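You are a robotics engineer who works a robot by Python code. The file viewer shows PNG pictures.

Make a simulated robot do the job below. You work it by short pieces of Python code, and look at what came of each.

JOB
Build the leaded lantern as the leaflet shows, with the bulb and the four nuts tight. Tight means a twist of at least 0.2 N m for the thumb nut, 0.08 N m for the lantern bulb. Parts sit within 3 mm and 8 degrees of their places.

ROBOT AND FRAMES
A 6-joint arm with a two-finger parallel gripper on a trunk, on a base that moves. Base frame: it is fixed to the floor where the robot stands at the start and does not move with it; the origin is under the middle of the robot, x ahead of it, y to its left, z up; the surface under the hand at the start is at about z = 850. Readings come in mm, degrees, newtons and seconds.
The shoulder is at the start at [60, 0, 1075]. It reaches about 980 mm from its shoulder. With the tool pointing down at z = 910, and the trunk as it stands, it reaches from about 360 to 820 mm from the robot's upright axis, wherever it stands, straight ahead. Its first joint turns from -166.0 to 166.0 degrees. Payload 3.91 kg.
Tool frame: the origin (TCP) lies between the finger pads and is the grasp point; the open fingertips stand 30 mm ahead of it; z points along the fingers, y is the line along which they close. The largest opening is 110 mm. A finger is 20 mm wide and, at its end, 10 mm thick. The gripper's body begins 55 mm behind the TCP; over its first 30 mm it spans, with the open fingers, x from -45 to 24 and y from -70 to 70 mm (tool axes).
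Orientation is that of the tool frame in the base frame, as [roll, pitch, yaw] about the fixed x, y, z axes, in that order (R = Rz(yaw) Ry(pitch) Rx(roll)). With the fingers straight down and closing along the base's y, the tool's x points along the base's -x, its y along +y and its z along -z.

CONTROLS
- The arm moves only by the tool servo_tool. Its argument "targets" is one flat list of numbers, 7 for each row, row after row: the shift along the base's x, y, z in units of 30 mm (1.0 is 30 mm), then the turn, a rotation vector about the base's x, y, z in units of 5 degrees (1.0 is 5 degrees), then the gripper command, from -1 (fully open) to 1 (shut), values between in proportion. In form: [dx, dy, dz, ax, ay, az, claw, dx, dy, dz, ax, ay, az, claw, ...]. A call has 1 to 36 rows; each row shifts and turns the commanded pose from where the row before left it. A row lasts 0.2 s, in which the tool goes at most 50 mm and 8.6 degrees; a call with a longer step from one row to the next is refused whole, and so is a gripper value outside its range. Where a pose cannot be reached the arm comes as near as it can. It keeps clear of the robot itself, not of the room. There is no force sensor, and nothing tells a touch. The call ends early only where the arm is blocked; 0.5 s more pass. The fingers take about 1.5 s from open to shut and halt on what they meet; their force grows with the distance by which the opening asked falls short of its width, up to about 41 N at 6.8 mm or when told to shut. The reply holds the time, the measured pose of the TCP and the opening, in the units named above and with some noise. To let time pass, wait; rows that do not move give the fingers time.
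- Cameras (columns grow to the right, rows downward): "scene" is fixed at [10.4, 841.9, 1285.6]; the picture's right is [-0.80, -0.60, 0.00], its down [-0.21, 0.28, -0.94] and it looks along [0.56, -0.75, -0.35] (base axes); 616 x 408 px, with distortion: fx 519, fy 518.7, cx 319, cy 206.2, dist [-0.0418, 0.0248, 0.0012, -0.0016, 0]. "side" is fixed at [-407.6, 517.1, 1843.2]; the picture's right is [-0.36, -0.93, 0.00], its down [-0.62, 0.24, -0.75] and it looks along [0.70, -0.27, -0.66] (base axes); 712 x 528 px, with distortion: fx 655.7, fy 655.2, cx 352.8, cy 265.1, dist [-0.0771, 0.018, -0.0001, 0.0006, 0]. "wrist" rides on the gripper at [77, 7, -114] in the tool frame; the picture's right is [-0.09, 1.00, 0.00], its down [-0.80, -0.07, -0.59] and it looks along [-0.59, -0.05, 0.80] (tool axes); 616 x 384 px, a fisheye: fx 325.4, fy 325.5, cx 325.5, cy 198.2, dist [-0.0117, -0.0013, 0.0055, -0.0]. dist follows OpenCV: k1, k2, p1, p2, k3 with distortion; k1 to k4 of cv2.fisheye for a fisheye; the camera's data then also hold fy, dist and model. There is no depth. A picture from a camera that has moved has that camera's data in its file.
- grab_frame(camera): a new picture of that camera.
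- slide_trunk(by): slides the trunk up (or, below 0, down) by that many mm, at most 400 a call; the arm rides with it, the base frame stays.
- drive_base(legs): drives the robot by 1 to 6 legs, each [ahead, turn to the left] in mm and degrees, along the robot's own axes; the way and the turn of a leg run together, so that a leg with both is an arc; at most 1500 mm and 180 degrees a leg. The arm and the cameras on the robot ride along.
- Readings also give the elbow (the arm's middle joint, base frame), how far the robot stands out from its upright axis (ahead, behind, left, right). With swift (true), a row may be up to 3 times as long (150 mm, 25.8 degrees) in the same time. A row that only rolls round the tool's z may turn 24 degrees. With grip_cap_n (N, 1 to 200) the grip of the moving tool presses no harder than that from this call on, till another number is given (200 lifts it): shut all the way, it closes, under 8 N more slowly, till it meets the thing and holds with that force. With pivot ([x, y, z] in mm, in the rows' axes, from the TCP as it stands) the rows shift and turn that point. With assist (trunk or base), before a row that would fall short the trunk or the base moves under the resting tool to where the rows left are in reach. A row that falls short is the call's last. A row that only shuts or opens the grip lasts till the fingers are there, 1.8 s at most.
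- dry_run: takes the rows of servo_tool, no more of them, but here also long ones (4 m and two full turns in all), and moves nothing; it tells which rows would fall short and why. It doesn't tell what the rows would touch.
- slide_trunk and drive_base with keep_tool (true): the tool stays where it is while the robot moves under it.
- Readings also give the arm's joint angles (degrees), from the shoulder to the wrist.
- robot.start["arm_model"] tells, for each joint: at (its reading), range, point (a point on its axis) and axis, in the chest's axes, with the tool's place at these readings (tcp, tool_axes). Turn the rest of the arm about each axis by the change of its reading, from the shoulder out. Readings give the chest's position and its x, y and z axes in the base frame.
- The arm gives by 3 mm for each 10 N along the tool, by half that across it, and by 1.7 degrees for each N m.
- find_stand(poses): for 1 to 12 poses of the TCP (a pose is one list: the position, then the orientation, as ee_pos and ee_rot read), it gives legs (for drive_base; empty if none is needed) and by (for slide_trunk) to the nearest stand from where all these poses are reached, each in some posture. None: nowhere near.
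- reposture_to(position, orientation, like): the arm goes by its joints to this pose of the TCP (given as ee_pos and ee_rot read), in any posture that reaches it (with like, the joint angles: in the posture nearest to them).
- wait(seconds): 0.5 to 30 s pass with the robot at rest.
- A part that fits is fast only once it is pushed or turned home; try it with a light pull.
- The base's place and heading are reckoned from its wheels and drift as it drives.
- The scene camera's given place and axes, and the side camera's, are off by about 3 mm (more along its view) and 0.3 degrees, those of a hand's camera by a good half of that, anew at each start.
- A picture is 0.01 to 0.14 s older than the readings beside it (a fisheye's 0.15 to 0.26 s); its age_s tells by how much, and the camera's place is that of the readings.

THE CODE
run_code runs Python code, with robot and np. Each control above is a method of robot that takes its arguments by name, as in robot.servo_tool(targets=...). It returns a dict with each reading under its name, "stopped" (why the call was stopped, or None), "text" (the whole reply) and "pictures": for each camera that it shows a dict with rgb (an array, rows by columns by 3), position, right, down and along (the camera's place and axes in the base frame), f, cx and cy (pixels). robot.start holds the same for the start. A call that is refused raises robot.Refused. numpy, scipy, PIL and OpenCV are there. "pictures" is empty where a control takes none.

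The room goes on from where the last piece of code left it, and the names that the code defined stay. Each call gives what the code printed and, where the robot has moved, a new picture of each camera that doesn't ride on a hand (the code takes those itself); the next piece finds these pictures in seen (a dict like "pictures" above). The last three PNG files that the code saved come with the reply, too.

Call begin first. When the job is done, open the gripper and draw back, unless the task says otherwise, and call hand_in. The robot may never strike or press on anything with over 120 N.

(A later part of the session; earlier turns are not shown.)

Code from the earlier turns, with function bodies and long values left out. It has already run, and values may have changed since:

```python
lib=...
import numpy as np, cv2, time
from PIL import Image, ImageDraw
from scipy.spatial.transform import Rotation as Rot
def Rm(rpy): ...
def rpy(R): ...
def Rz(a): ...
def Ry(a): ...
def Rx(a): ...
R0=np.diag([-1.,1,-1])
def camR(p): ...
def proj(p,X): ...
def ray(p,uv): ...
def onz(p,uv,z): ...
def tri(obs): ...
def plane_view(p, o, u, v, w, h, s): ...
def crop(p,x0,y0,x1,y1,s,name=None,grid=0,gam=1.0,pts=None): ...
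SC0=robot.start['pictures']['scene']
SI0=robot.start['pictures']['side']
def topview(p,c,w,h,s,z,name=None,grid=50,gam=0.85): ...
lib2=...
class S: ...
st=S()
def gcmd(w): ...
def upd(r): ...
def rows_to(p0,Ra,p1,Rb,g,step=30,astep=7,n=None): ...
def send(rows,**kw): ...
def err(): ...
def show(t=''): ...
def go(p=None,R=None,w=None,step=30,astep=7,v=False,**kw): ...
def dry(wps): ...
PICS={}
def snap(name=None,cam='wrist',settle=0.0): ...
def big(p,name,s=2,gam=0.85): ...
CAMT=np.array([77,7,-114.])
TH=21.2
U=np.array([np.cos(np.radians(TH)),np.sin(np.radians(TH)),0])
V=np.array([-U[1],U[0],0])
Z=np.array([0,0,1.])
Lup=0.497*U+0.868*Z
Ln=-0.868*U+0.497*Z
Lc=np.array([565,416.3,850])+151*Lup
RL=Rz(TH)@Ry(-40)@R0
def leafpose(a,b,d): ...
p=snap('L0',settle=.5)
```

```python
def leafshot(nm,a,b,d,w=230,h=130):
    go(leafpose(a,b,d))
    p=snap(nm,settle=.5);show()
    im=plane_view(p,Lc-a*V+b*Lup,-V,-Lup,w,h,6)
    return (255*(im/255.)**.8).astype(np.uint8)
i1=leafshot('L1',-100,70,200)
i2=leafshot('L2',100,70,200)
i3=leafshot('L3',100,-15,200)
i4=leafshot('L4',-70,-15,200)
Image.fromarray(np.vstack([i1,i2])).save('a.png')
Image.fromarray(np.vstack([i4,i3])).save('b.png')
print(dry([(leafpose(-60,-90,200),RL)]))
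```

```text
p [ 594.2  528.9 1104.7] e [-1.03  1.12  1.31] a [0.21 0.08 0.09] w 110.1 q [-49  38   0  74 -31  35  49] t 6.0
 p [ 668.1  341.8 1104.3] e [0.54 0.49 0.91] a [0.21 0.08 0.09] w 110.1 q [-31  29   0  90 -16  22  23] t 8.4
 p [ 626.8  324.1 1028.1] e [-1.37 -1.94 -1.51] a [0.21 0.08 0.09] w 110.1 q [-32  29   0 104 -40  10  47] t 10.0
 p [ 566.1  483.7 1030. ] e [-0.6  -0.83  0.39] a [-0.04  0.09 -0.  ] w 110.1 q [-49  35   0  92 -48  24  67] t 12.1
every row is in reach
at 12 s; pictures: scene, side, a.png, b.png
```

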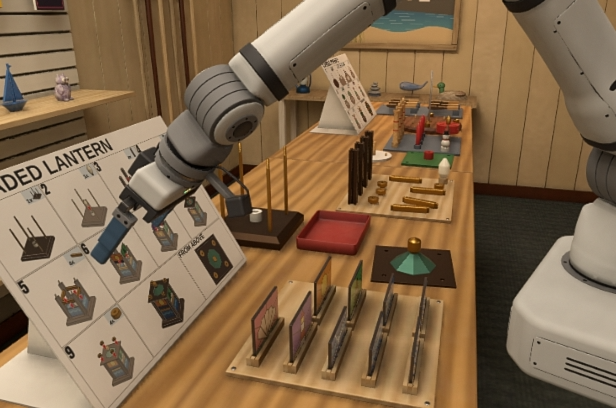

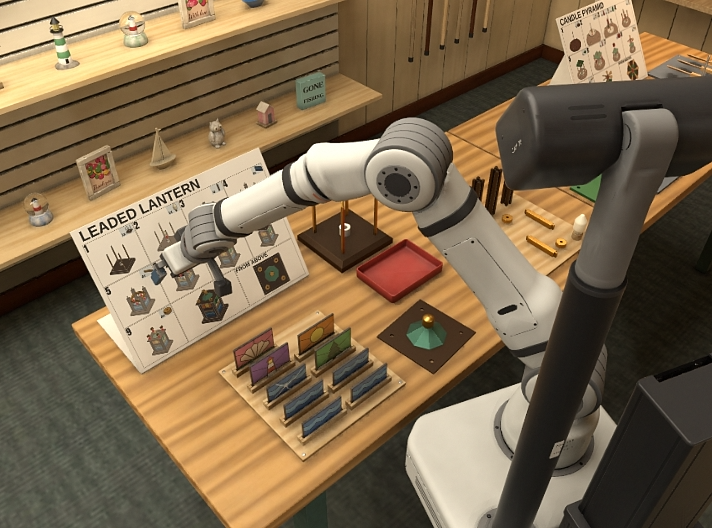

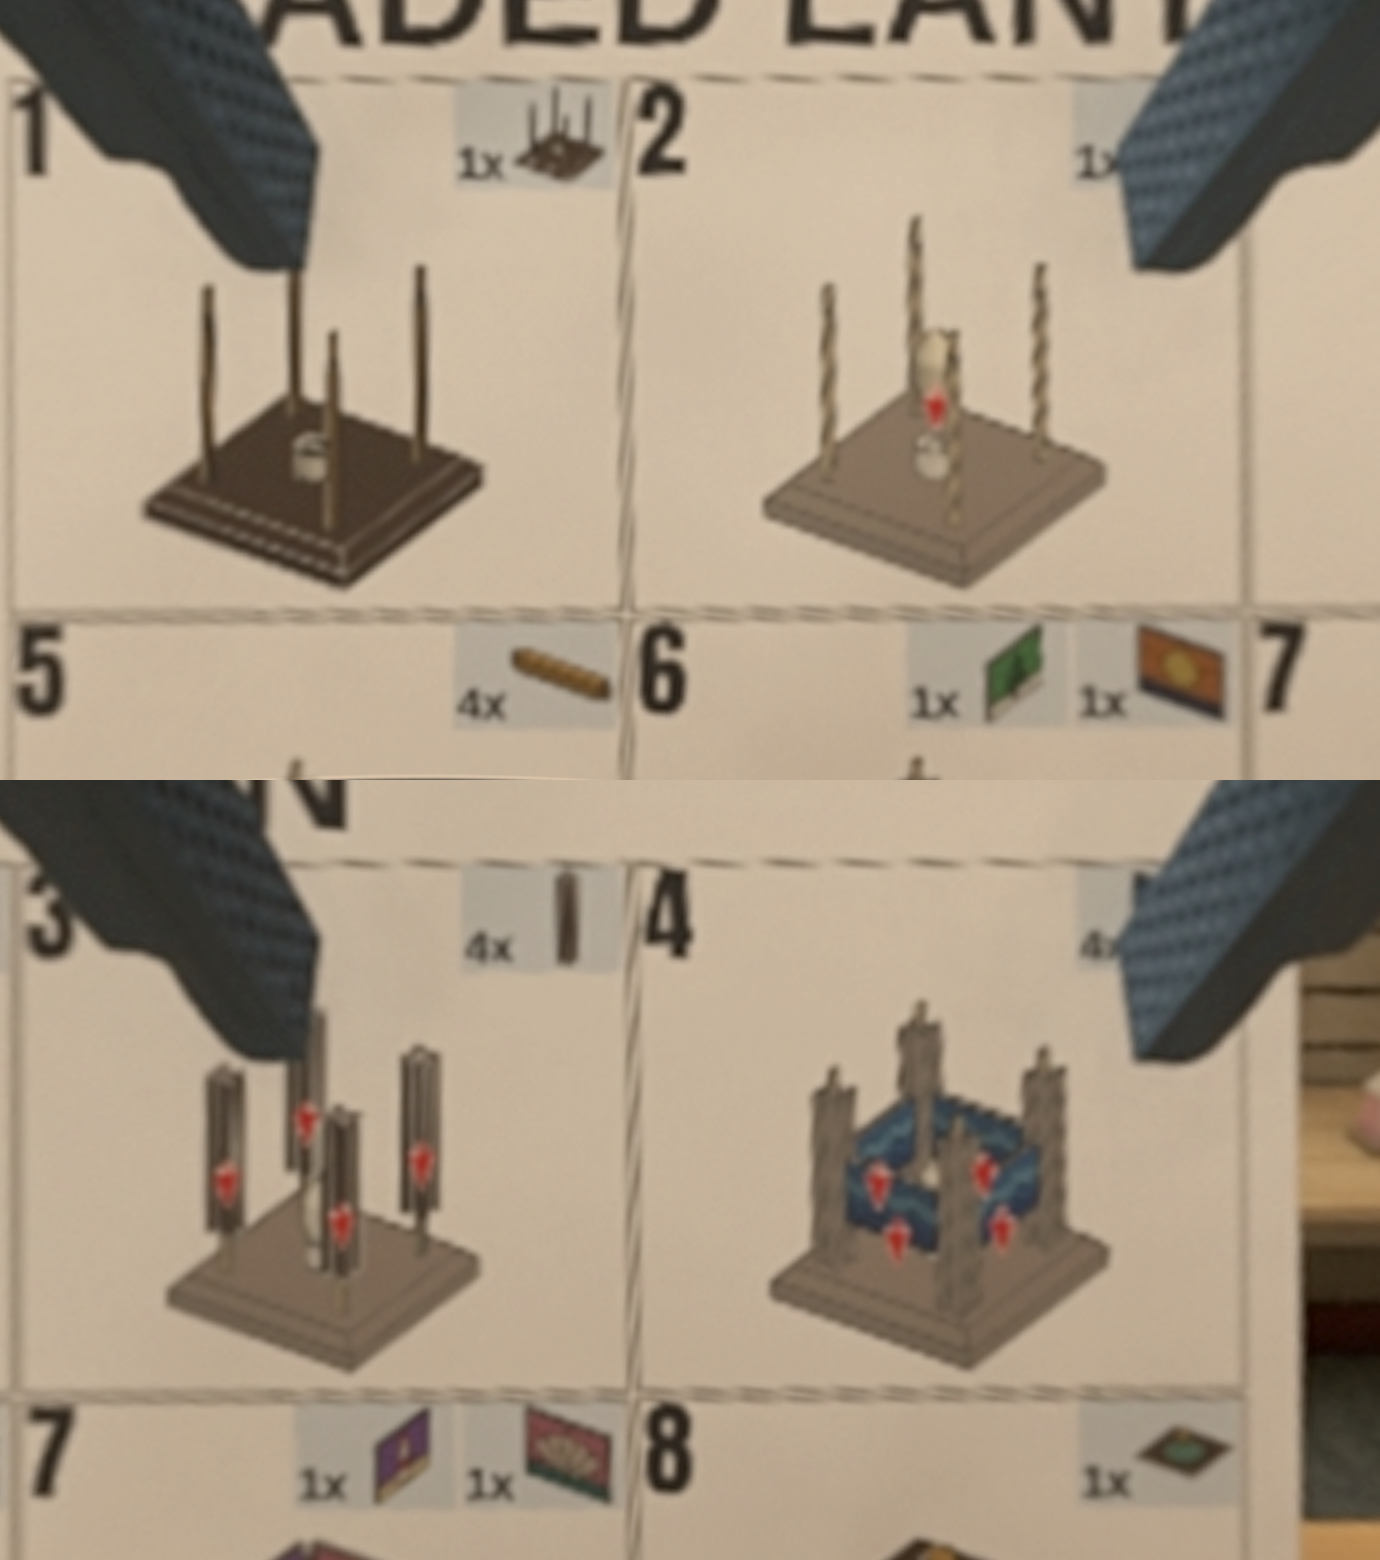

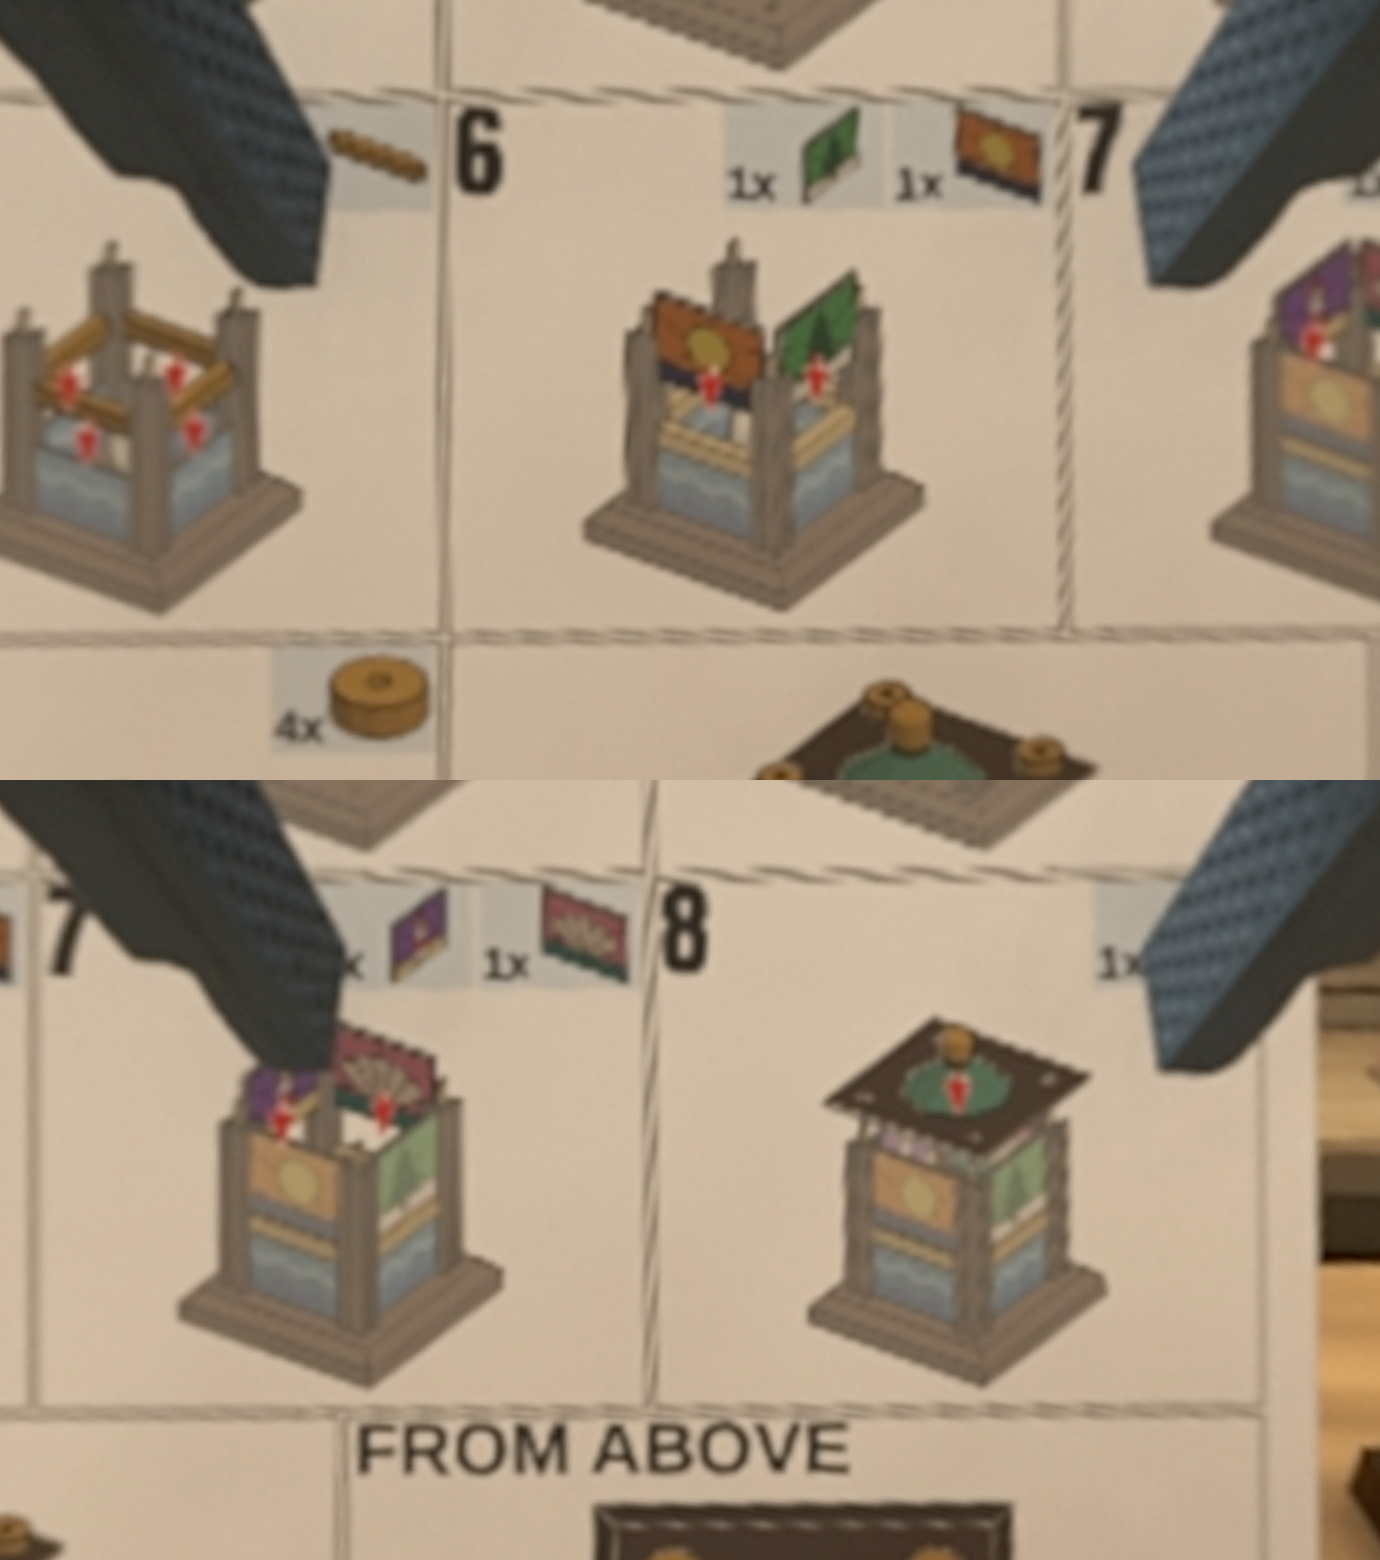

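```python
i1=leafshot('L5',-80,-95,210,300,130)
go(leafpose(-20,-15,205))
i2=leafshot('L6',20,-15,200,300,130)
Image.fromarray(np.vstack([i1,i2])).save('a.png')
go(leafpose(0,0,260)+[0,0,60],RL,v=True)
RT=Rz(TH)@R0
def T(u,v,z): return u*U+v*V+z*Z
def toT(p): p=np.array(p); return np.stack([p@U,p@V,p@Z],-1)
print(toT([[726,103,0],[380,55,0],[360,300,0],[560,-280,0]]))
go([400,310,1080],RT,v=True)
p=snap('P0',settle=.5);big(p,'b.png')
```

```text
p [518.2 475.9 965.9] e [ 0.28 -0.44  0.76] a [-0.07  0.19 -0.  ] w 110.1 q [-52  37   0 102 -73  20  97] t 13.6
 p [ 597.6  400.4 1029.1] e [-1.64 -0.22 -0.51] a [-0.07  0.19 -0.  ] w 110.1 q [-40  31   0 100 -48  16  61] t 16.2
 p [ 548.9  405.1 1134.5] e [-1.5   1.97  2.05] a [-0.07  0.19  0.1 ] w 110.1 q [-44  20   0 100 -33  27  48] t 17.5
[[ 714.11 -166.51    0.  ]
 [ 374.17  -86.14    0.  ]
 [ 444.12  149.51    0.  ]
 [ 420.85 -463.56    0.  ]]
 p [ 400.1  308.2 1081.1] e [ 0.1 -1.8  1.1] a [-0.02 -0.22 -0.  ] w 110.1 q [-42  13   0 110   0  57  21] t 19.3
at 20 s; pictures: scene, side, a.png, b.png
```

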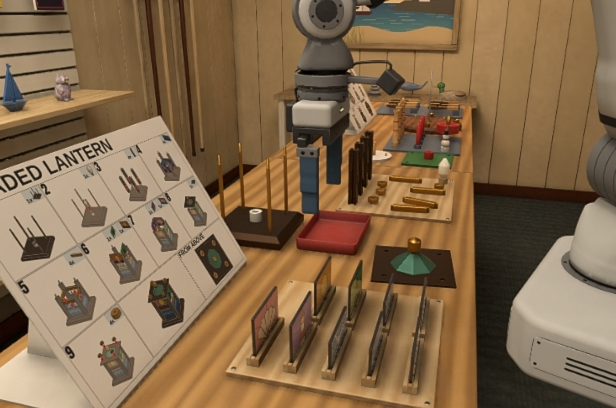

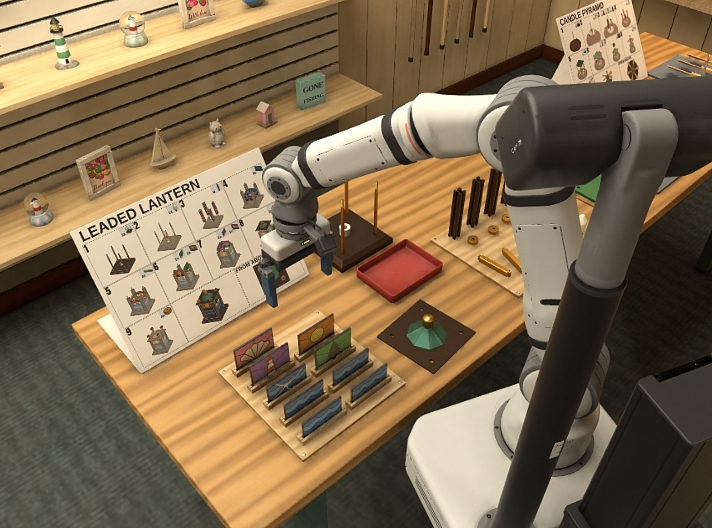

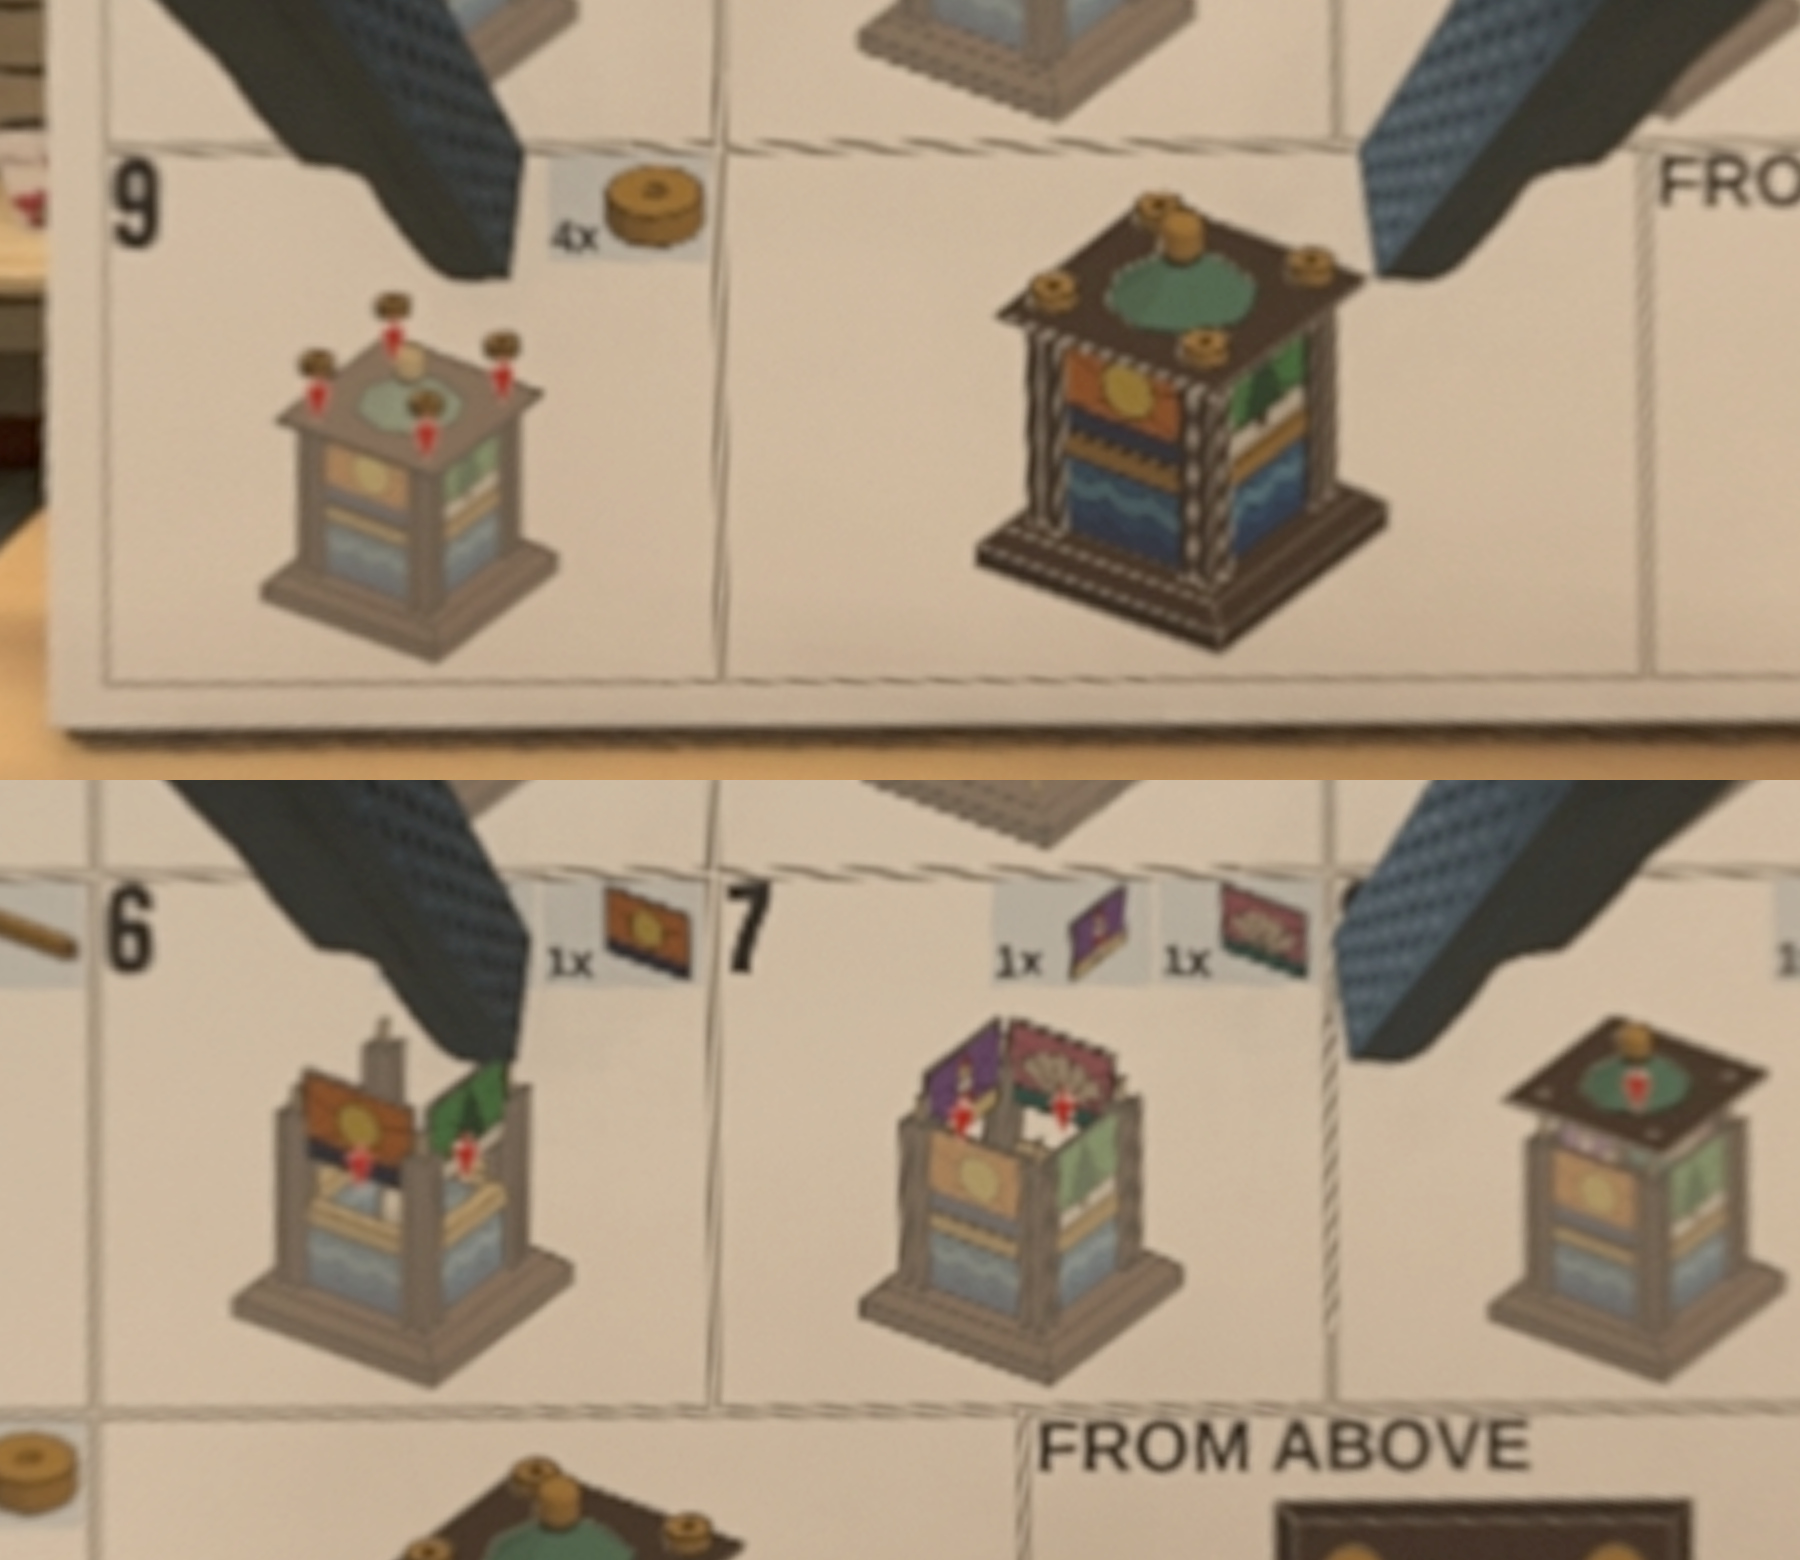

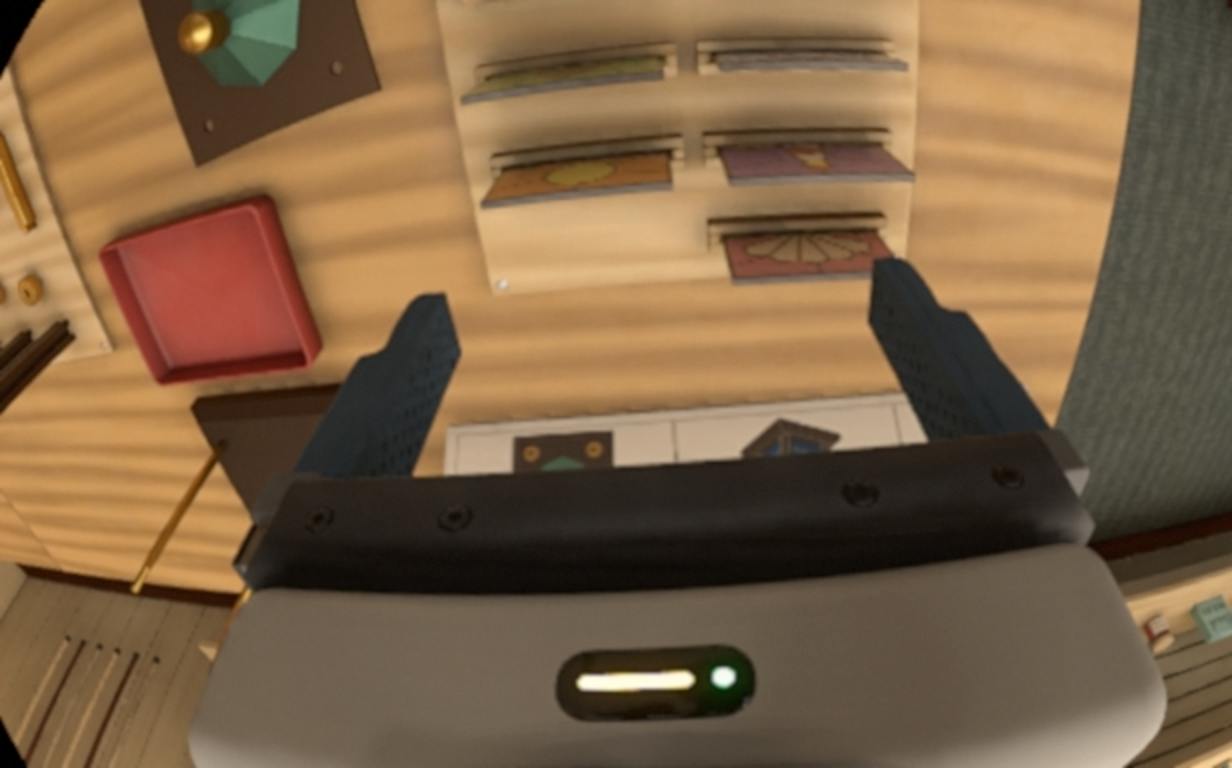

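```python
go([390,0,1170],R0,v=True)
sc=snap('sc1','scene');si=snap('si1','side')
print(toT(onz(sc,[(477.5,400),(476,300),(473,180)],850)))
print(toT(onz(si,[(207,521),(400,406),(500,346)],850)))
crop(sc,430,150,616,408,4,'a.png',20,0.8)
crop(si,360,300,712,528,4,'b.png',20,0.7)
print(st.r['text'])
```

```text
p [ 393.5   -2.1 1167.9] e [ 3.5 -2.1 -2.1] a [-0.1 -0.1 -0.1] w 110.1 q [  0  -9   0 121   0  68   0] t 23.1
[[ 261.57  251.91  850.  ]
 [ 261.64   12.73  850.  ]
 [ 263.48 -646.81  850.  ]]
[[ 335.06  466.52  850.  ]
 [ 287.79   76.77  850.  ]
 [ 255.66 -176.24  850.  ]]
time: 23.1
ee_pos: [393.5, -2.1, 1167.9]
ee_rot: [-179.9, 0.1, 179.9]
gripper_width: 110.1
joint angles: [0.3, -9.1, 0.0, 120.9, -0.1, 68.1, -0.3]
elbow: [33.8, 0.1, 1475.6]
joints allow a turn about the tool's z of: [170.0, -170.0]
trunk travel left (down, up): [-500.0, 110.0]
robot x, y, heading: [0.8, 1.6, -0.1]
stands out: [437.0, 260.0, 263.0, 263.0]
chest position: [-0.0, 0.1, 1076.0]
chest axes: [[1.0, 0.0, -0.0003], [0.0, 1.0, -0.0001], [0.0003, 0.0001, 1.0]]
at 23 s; pictures: scene, side, a.png, b.png
```

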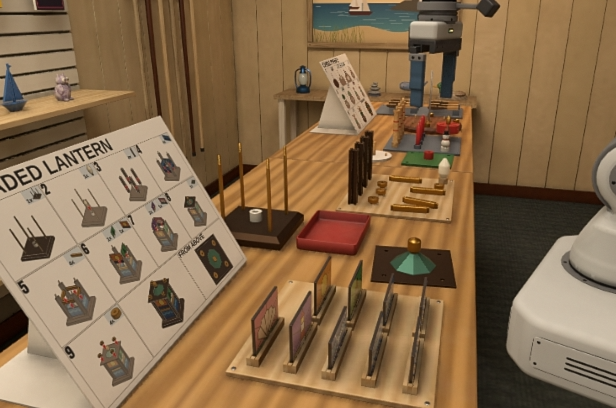

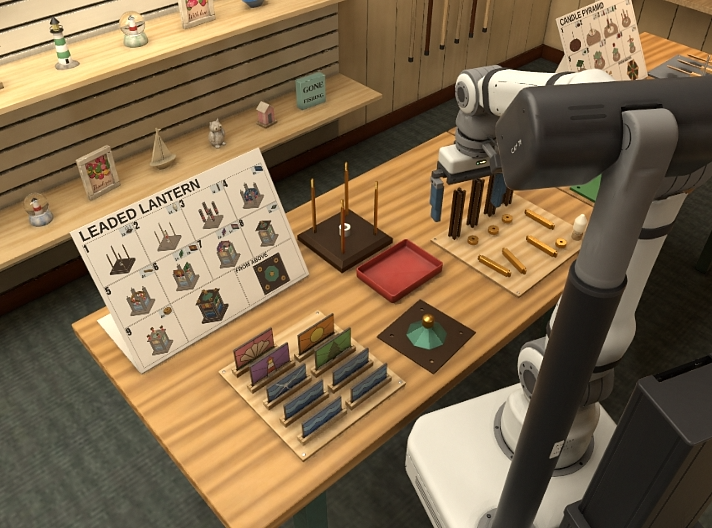

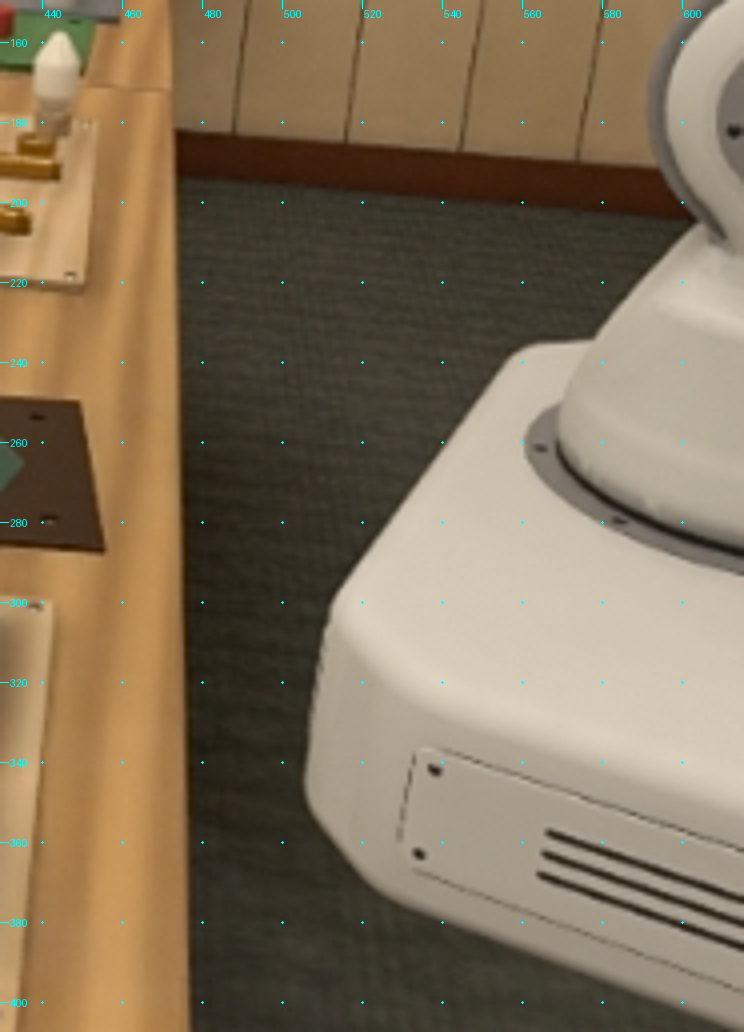

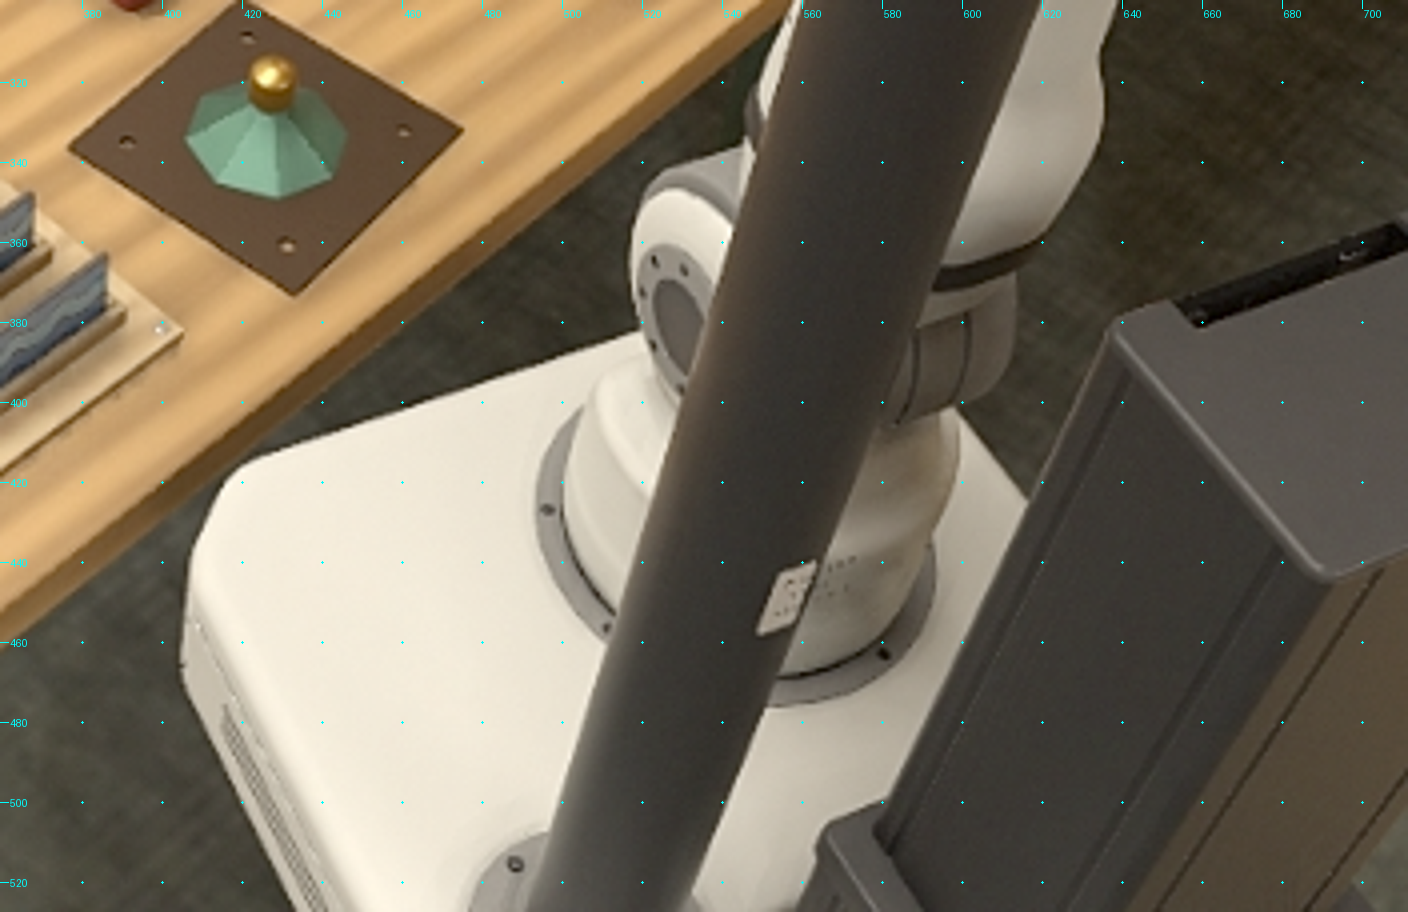

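```python
print(onz(si,[(420,415),(520,382),(407,440),(410,470)],915))
r=robot.drive_base(legs=[[-100,0]]);upd(r);print(r['stopped'],r['robot x, y, heading'])
def base_T():
    x,y,h=st.r['robot x, y, heading'];t=toT([x,y,0]);return t[0],t[1],h-TH
print(base_T())
u,v,h=base_T();du,dv=-50-u,-120-v
a=np.degrees(np.arctan2(dv,du))
r=robot.drive_base(legs=[[0,float(a-h)],[float(np.hypot(du,dv)),0],[0,float(-a)]]);upd(r);print(r['stopped'],r['text'],base_T())
```

```text
[[168.73 173.84 915.  ]
 [167.98 -23.17 915.  ]
 [131.35 215.05 915.  ]
 [ 78.77 233.64 915.  ]]
None [-102.1, 2.9, -0.0]
(np.float64(-94.14154885086572), np.float64(39.625607628906614), -21.2)
None time: 32.3
ee_pos: [356.2, 25.3, 1167.7]
ee_rot: [-179.8, 0.1, -155.6]
gripper_width: 110.1
joint angles: [0.3, -9.0, 0.0, 120.8, -0.1, 68.1, -0.3]
elbow: [29.7, -123.1, 1476.9]
trunk travel left (down, up): [-500.0, 110.0]
robot x, y, heading: [-3.5, -137.6, 24.6]
stands out: [438.0, 260.0, 263.0, 263.0]
chest position: [-3.0, -136.0, 1074.2]
chest axes: [[0.9106, 0.4134, 0.0], [-0.4134, 0.9106, -0.0005], [-0.0002, 0.0004, 1.0]] (np.float64(-53.02267414755019), np.float64(-127.02206905196715), 3.400000000000002)
at 32 s; pictures: scene, side
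```

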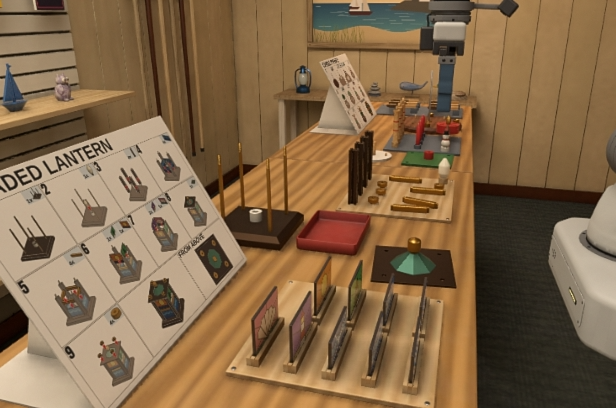

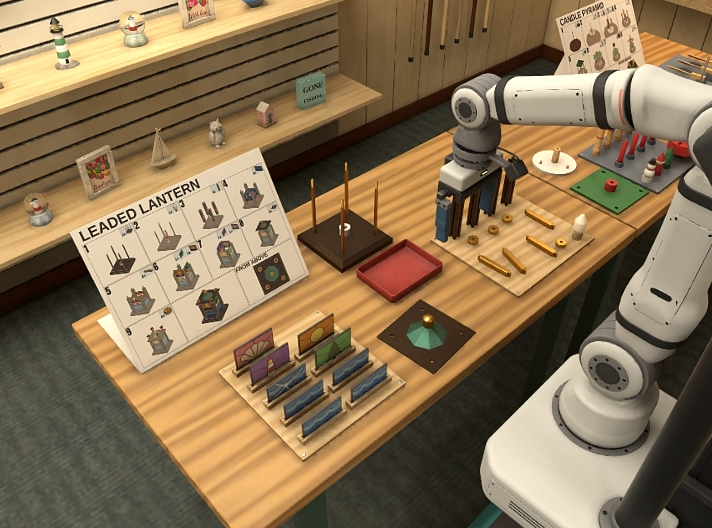

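```python
r=robot.drive_base(legs=[[0,-3.0],[95,0]]);upd(r);print(r['stopped'],r['text'],base_T())
upd(robot.wait(seconds=.5))
st.cp=st.p.copy();st.cR=st.R.copy()
go(T(450,-120,1170),RT,v=True)
for nm,p in [('roof',T(374,-86,905)),('pane',T(330,90,905)),('bulb',T(345,-590,910)),('far',T(766,-218,1190)),('far2',T(830,-218,1100))]:
    for yaw in (0,90,-90):
        print(nm,yaw,dry([(np.r_[p[:2],max(p[2],1100)],Rz(yaw)@RT),(p,Rz(yaw)@RT)]))
```

```text
None time: 34.4
ee_pos: [452.8, 44.6, 1168.6]
ee_rot: [-179.9, 0.1, -158.1]
gripper_width: 110.1
joint angles: [0.3, -9.0, 0.0, 120.8, -0.1, 68.1, -0.3]
elbow: [118.6, -90.2, 1475.8]
trunk travel left (down, up): [-500.0, 110.0]
robot x, y, heading: [85.6, -98.1, 21.8]
stands out: [437.0, 260.0, 263.0, 263.0]
chest position: [86.6, -100.1, 1074.7]
chest axes: [[0.9284, 0.3715, 0.0003], [-0.3715, 0.9284, 0.0], [-0.0003, -0.0001, 1.0]] (np.float64(44.33154705899458), np.float64(-122.41602809826884), 0.6000000000000014)
 p [ 462.7   49.1 1172. ] e [-0.24 -1.75  2.  ] a [ 0.04 -0.09  0.2 ] w 110.1 q [  0  -8   0 119   0  68   0] t 36.3
roof 0 would fall short: row 3 (row 3: joint 3 at its end (1 is at the shoulder); short by 80.0 mm and 0.0 degrees; the last pose is in reach with the trunk moved by -100.0 mm; with assist the robot looks for a place from which the rows are in reach)
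roof 90 would fall short: row 5 (row 5: joint 3 at its end (1 is at the shoulder); short by 78.0 mm and 0.0 degrees; the last pose is in reach with the trunk moved by -100.0 mm; with assist the robot looks for a place from which the rows are in reach)
roof -90 would fall short: row 5 (row 5: joint 3 at its end (1 is at the shoulder); short by 80.0 mm and 0.0 degrees; the last pose is in reach with the trunk moved by -100.0 mm; with assist the robot looks for a place from which the rows are in reach)
pane 0 every row is in reach
pane 90 every row is in reach
pane -90 every row is in reach
bulb 0 every row is in reach
bulb 90 every row is in reach
bulb -90 every row is in reach
far 0 every row is in reach
far 90 every row is in reach
far -90 every row is in reach
far2 0 every row is in reach
far2 90 every row is in reach
far2 -90 every row is in reach
at 36 s; pictures: scene, side
```

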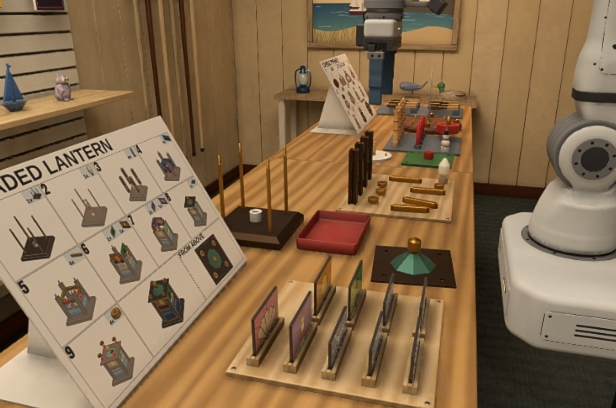

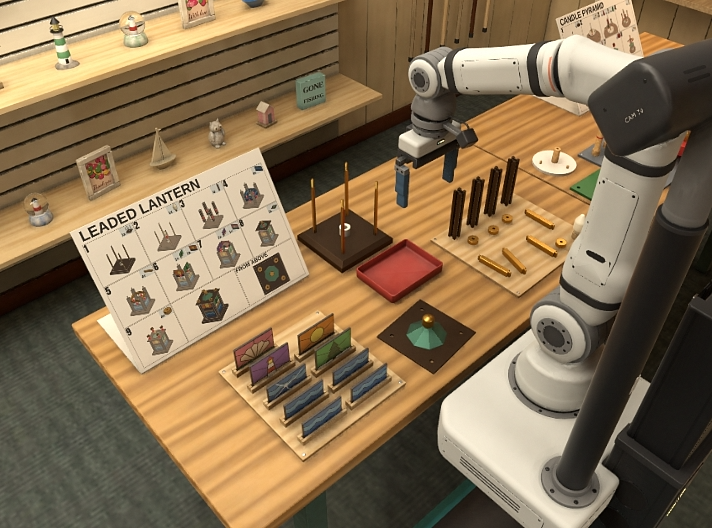

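```python
lib3=r'''
WT=Rz(-TH)   # base -> table axes
def upd(r):
    st.r=r; st.p=WT@np.array(r['ee_pos'],float); st.R=WT@Rm(r['ee_rot']); st.w=r['gripper_width']; st.q=r['joint angles']
    return r
def flat(rows):
    o=[]
    for row in rows: o+=list(WT.T@np.array(row[:3]))+list(WT.T@np.array(row[3:6]))+[row[6]]
    return [float(x) for x in o]
def send(rows,**kw):
    for i in range(0,len(rows),36):
        ch=rows[i:i+36]
        r=robot.servo_tool(targets=flat(ch),**kw); upd(r)
        for row in ch:
            st.cp=st.cp+np.array(row[:3])*30; st.cR=Rot.from_rotvec(np.array(row[3:6])*5,degrees=True).as_matrix()@st.cR
        st.g=ch[-1][6]
        if r['stopped']:
            print('STOPPED',r['stopped'],r['text']); st.cp=st.p.copy(); st.cR=st.R.copy(); raise RuntimeError('stopped')
    return r
def dry(wps):
    rows=[];p0=st.cp;Ra=st.cR
    for p,R in wps:
        rows+=rows_to(p0,Ra,p,R,st.g,150,30);p0=np.array(p,float);Ra=R
    return robot.dry_run(targets=flat(rows))['text']
def cvt(p):
    p=dict(p)
    for k in('position','right','down','along'): p[k]=WT@p[k]
    return p
def snap(name=None,cam='wrist',settle=0.0):
    if settle: upd(robot.wait(seconds=max(.5,settle)))
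    p=cvt(robot.grab_frame(camera=cam)['pictures'][cam])
    p['tp']=st.p.copy();p['tR']=st.R.copy();p['cp']=st.cp.copy();p['cR']=st.cR.copy();p['w']=st.w;p['q']=st.q
    if name: PICS[name]=p
    return p
def RY(yaw=0,tilt=0): return Rz(yaw)@Ry(-tilt)@R0
'''
open('lib3.py','w').write(lib3); exec(lib3)
st.cp=WT@st.cp; st.cR=WT@st.cR
for i in range(8):
    upd(robot.wait(seconds=.5)); p=snap(); show(); print('   ',st.R.T@(p['position']-st.p), p['position'],p['along'], st.r['chest position'])
for i in range(3):
    r=robot.grab_frame(camera='wrist');print(r.keys(),r['pictures']['wrist']['position'])
```

```text
p [ 449.46 -121.56 1171.8 ] e [-0.54 -1.56  1.8 ] a [ 0.  -0.1  0.2] w 110.1 q [  0  -8   0 119   0  68   0] t 36.8
    [  77.68    7.64 -114.74] [ 371.55 -114.19 1286.4 ] [ 0.59 -0.05 -0.8 ] [86.8, -100.0, 1074.7]
 p [ 449.46 -121.56 1171.8 ] e [-0.54 -1.56  1.8 ] a [ 0.  -0.1  0.2] w 110.1 q [  0  -8   0 119   0  68   0] t 37.3
    [  77.72    7.55 -114.74] [ 371.52 -114.28 1286.4 ] [ 0.59 -0.05 -0.8 ] [86.8, -100.0, 1074.7]
 p [ 449.36 -121.53 1171.8 ] e [-0.64 -1.53  1.8 ] a [ 0.  -0.1  0.2] w 110.1 q [  0  -8   0 119   0  68   0] t 37.8
    [  77.59    7.61 -114.74] [ 371.55 -114.19 1286.4 ] [ 0.59 -0.05 -0.8 ] [86.8, -100.0, 1074.7]
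 p [ 449.36 -121.53 1171.8 ] e [-0.64 -1.53  1.8 ] a [ 0.  -0.1  0.2] w 110.1 q [  0  -8   0 119   0  68   0] t 38.4
    [  77.62    7.51 -114.74] [ 371.52 -114.28 1286.4 ] [ 0.59 -0.05 -0.8 ] [86.8, -100.0, 1074.7]
 p [ 449.36 -121.53 1171.8 ] e [-0.64 -1.53  1.8 ] a [ 0.  -0.1  0.2] w 110.1 q [  0  -8   0 119   0  68   0] t 38.9
    [  77.62    7.51 -114.74] [ 371.52 -114.28 1286.4 ] [ 0.59 -0.05 -0.8 ] [86.8, -100.0, 1074.7]
 p [ 449.36 -121.53 1171.8 ] e [-0.64 -1.53  1.8 ] a [ 0.  -0.1  0.2] w 110.1 q [  0  -8   0 119   0  68   0] t 39.4
    [  77.62    7.51 -114.74] [ 371.52 -114.28 1286.4 ] [ 0.59 -0.05 -0.8 ] [86.8, -100.0, 1074.7]
 p [ 449.36 -121.53 1171.8 ] e [-0.64 -1.53  1.8 ] a [ 0.  -0.1  0.2] w 110.1 q [  0  -8   0 119   0  68   0] t 39.9
    [  77.62    7.51 -114.74] [ 371.52 -114.28 1286.4 ] [ 0.59 -0.05 -0.8 ] [86.8, -100.0, 1074.7]
 p [ 449.46 -121.56 1171.8 ] e [-0.54 -1.56  1.8 ] a [ 0.  -0.1  0.2] w 110.1 q [  0  -8   0 119   0  68   0] t 40.4
    [  77.72    7.55 -114.74] [ 371.52 -114.28 1286.4 ] [ 0.59 -0.05 -0.8 ] [86.8, -100.0, 1074.7]
dict_keys(['stopped', 'text', 'taken', 'pictures']) [ 387.7   27.8 1286.4]
dict_keys(['stopped', 'text', 'taken', 'pictures']) [ 387.7   27.8 1286.4]
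dict_keys(['stopped', 'text', 'taken', 'pictures']) [ 387.7   27.8 1286.4]
at 40 s; pictures: scene, side
```

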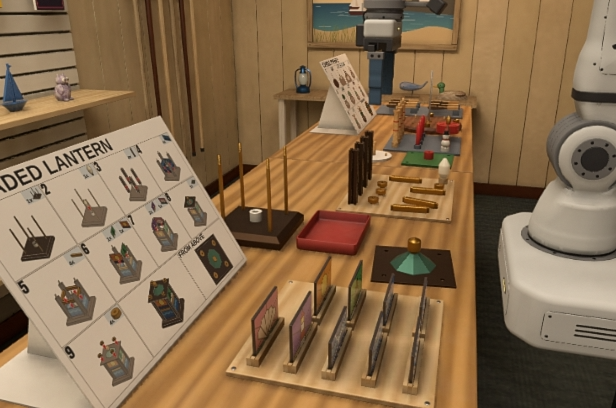

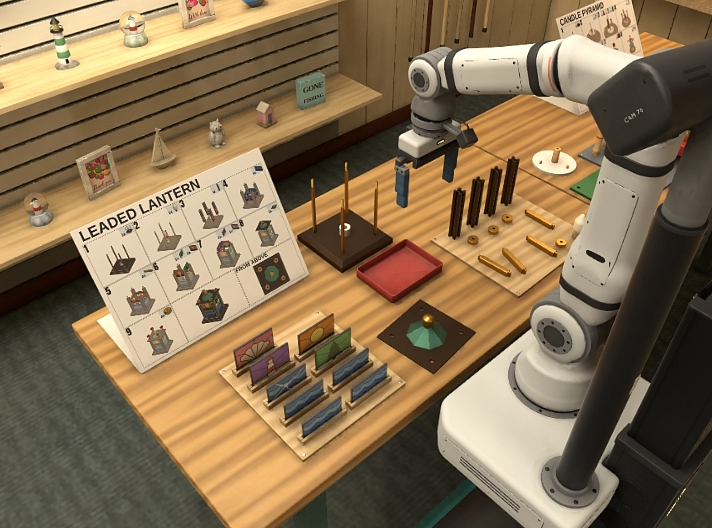

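```python
for k,p in PICS.items():
    if p['model']=='fisheye':
        print(k,p['tR'].T@(p['position']-p['tp']),Rot.from_matrix(p['tR'].T@camR(p).T).as_rotvec(degrees=True))
p=snap();print(p['tR'].T@(p['position']-p['tp']),Rot.from_matrix(p['tR'].T@camR(p).T).as_rotvec(degrees=True))
for d in [(0,0,0),(.5,0,0),(.5,0,0),(.5,0,0),(.5,0,0),(-.5,0,0),(-.5,0,0),(-.5,0,0),(-.5,0,0),(0,.5,0),(0,.5,0),(0,.5,0),(0,.5,0),(0,-.5,0),(0,-.5,0),(0,-.5,0),(0,-.5,0),(0,0,-.5),(0,0,-.5),(0,0,-.5),(0,0,-.5)]:
    go(st.cp+d);show(str(d))
```

```text
L0 [  76.77    7.12 -114.78] [-27.54 -30.17  91.4 ]
L1 [  76.02    6.9  -114.53] [-27.51 -30.23  91.45]
L2 [  78.04    7.34 -115.19] [-27.55 -30.02  91.48]
L3 [  75.82    5.12 -114.51] [-27.45 -30.08  91.5 ]
L4 [  78.35    6.25 -115.04] [-27.72 -30.11  91.49]
L5 [  78.43    6.64 -113.64] [-27.77 -30.26  91.46]
L6 [  76.06    7.06 -115.56] [-27.71 -30.13  91.52]
P0 [  78.5     6.82 -114.78] [-27.69 -29.99  91.56]
[  77.72    7.55 -114.74] [-27.53 -30.33  91.58]
(0, 0, 0) p [ 449.36 -121.53 1171.8 ] e [-0.64 -1.53  1.8 ] a [ 0.  -0.1  0.2] w 110.1 q [  0  -8   0 119   0  68   0] t 40.6
(0.5, 0, 0) p [ 450.04 -120.61 1171.9 ] e [-0.46 -0.61  1.9 ] a [ 0.  -0.1  0.2] w 110.1 q [  0  -8   0 119   0  68   0] t 41.0
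(0.5, 0, 0) p [ 450.75 -120.45 1170.8 ] e [-0.25 -0.45  0.8 ] a [ 0.  -0.1  0.2] w 110.1 q [  0  -7   0 119   0  68   1] t 41.5
(0.5, 0, 0) p [ 450.52 -120.47 1170.9 ] e [-0.98 -0.47  0.9 ] a [ 0.  -0.1  0.2] w 110.1 q [  0  -7   0 119   0  68   1] t 41.7
(0.5, 0, 0) p [ 451.23 -118.92 1170.3 ] e [-0.77  1.08  0.3 ] a [ 0.  -0.1  0.2] w 110.1 q [  0  -7   0 119   0  68   1] t 42.3
(-0.5, 0, 0) p [ 451.05 -118.85 1170.4 ] e [-0.45  1.15  0.4 ] a [ 0.  -0.1  0.2] w 110.1 q [  0  -7   0 119   0  68   1] t 42.5
(-0.5, 0, 0) p [ 450.7  -119.47 1169.7 ] e [-0.3   0.53 -0.3 ] a [ 0.  -0.1  0.2] w 110.1 q [  0  -7   0 119   0  68   1] t 42.9
(-0.5, 0, 0) p [ 449.68 -120.15 1170.2 ] e [-0.82 -0.15  0.2 ] a [ 0.  -0.1  0.2] w 110.1 q [  0  -8   0 119   0  68   0] t 43.4
(-0.5, 0, 0) p [ 449.68 -120.15 1170.1 ] e [-0.32 -0.15  0.1 ] a [ 0.  -0.1  0.2] w 110.1 q [  0  -8   0 119   0  68   0] t 43.7
(0, 0.5, 0) p [ 448.28 -119.07 1170.  ] e [-1.72  0.43  0.  ] a [ 0.  -0.1  0.2] w 110.1 q [  0  -8   0 119   0  68   1] t 44.2
(0, 0.5, 0) p [ 448.88 -119.19 1170.7 ] e [-1.12 -0.19  0.7 ] a [ 0.  -0.1  0.2] w 110.1 q [  0  -8   0 119   0  68   1] t 44.6
(0, 0.5, 0) p [ 447.42 -118.52 1170.3 ] e [-2.58 -0.02  0.3 ] a [ 0.  -0.1  0.2] w 110.1 q [  0  -8   0 119   0  68   1] t 45.1
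(0, 0.5, 0) p [ 447.38 -118.61 1170.3 ] e [-2.62 -0.61  0.3 ] a [ 0.  -0.1  0.2] w 110.1 q [  0  -8   0 119   0  68   1] t 45.4
(0, -0.5, 0) p [ 447.35 -118.71 1170.3 ] e [-2.65 -0.21  0.3 ] a [ 0.  -0.1  0.2] w 110.1 q [  0  -8   0 119   0  68   1] t 45.7
(0, -0.5, 0) p [ 449.1  -119.17 1170.8 ] e [-0.9  -0.17  0.8 ] a [ 0.  -0.1  0.2] w 110.1 q [  0  -8   0 119   0  68   1] t 46.2
(0, -0.5, 0) p [ 448.13 -120.83 1171.1 ] e [-1.87 -1.33  1.1 ] a [ 0.  -0.1  0.2] w 110.1 q [  0  -8   0 119   0  68   0] t 46.7
(0, -0.5, 0) p [ 448.17 -120.74 1171.1 ] e [-1.83 -0.74  1.1 ] a [ 0.  -0.1  0.2] w 110.1 q [  0  -8   0 119   0  68   0] t 47.0
(0, 0, -0.5) p [ 448.07 -120.7  1171.1 ] e [-1.93 -0.7   1.6 ] a [ 0.  -0.1  0.2] w 110.1 q [  0  -8   0 119   0  68   0] t 47.3
(0, 0, -0.5) p [ 447.48 -119.19 1169.1 ] e [-2.52  0.81  0.1 ] a [ 0.  -0.1  0.2] w 110.1 q [  0  -8   0 120   0  68   0] t 48.0
(0, 0, -0.5) p [ 448.23 -120.01 1169.3 ] e [-1.77 -0.01  0.8 ] a [ 0.  -0.1  0.2] w 110.1 q [  0  -8   0 119   0  68   0] t 48.4
(0, 0, -0.5) p [ 447.41 -120.77 1168.3 ] e [-2.59 -0.77  0.3 ] a [ 0.  -0.1  0.2] w 110.1 q [  0  -8   0 120   0  68   0] t 48.8
at 49 s; pictures: scene, side
```

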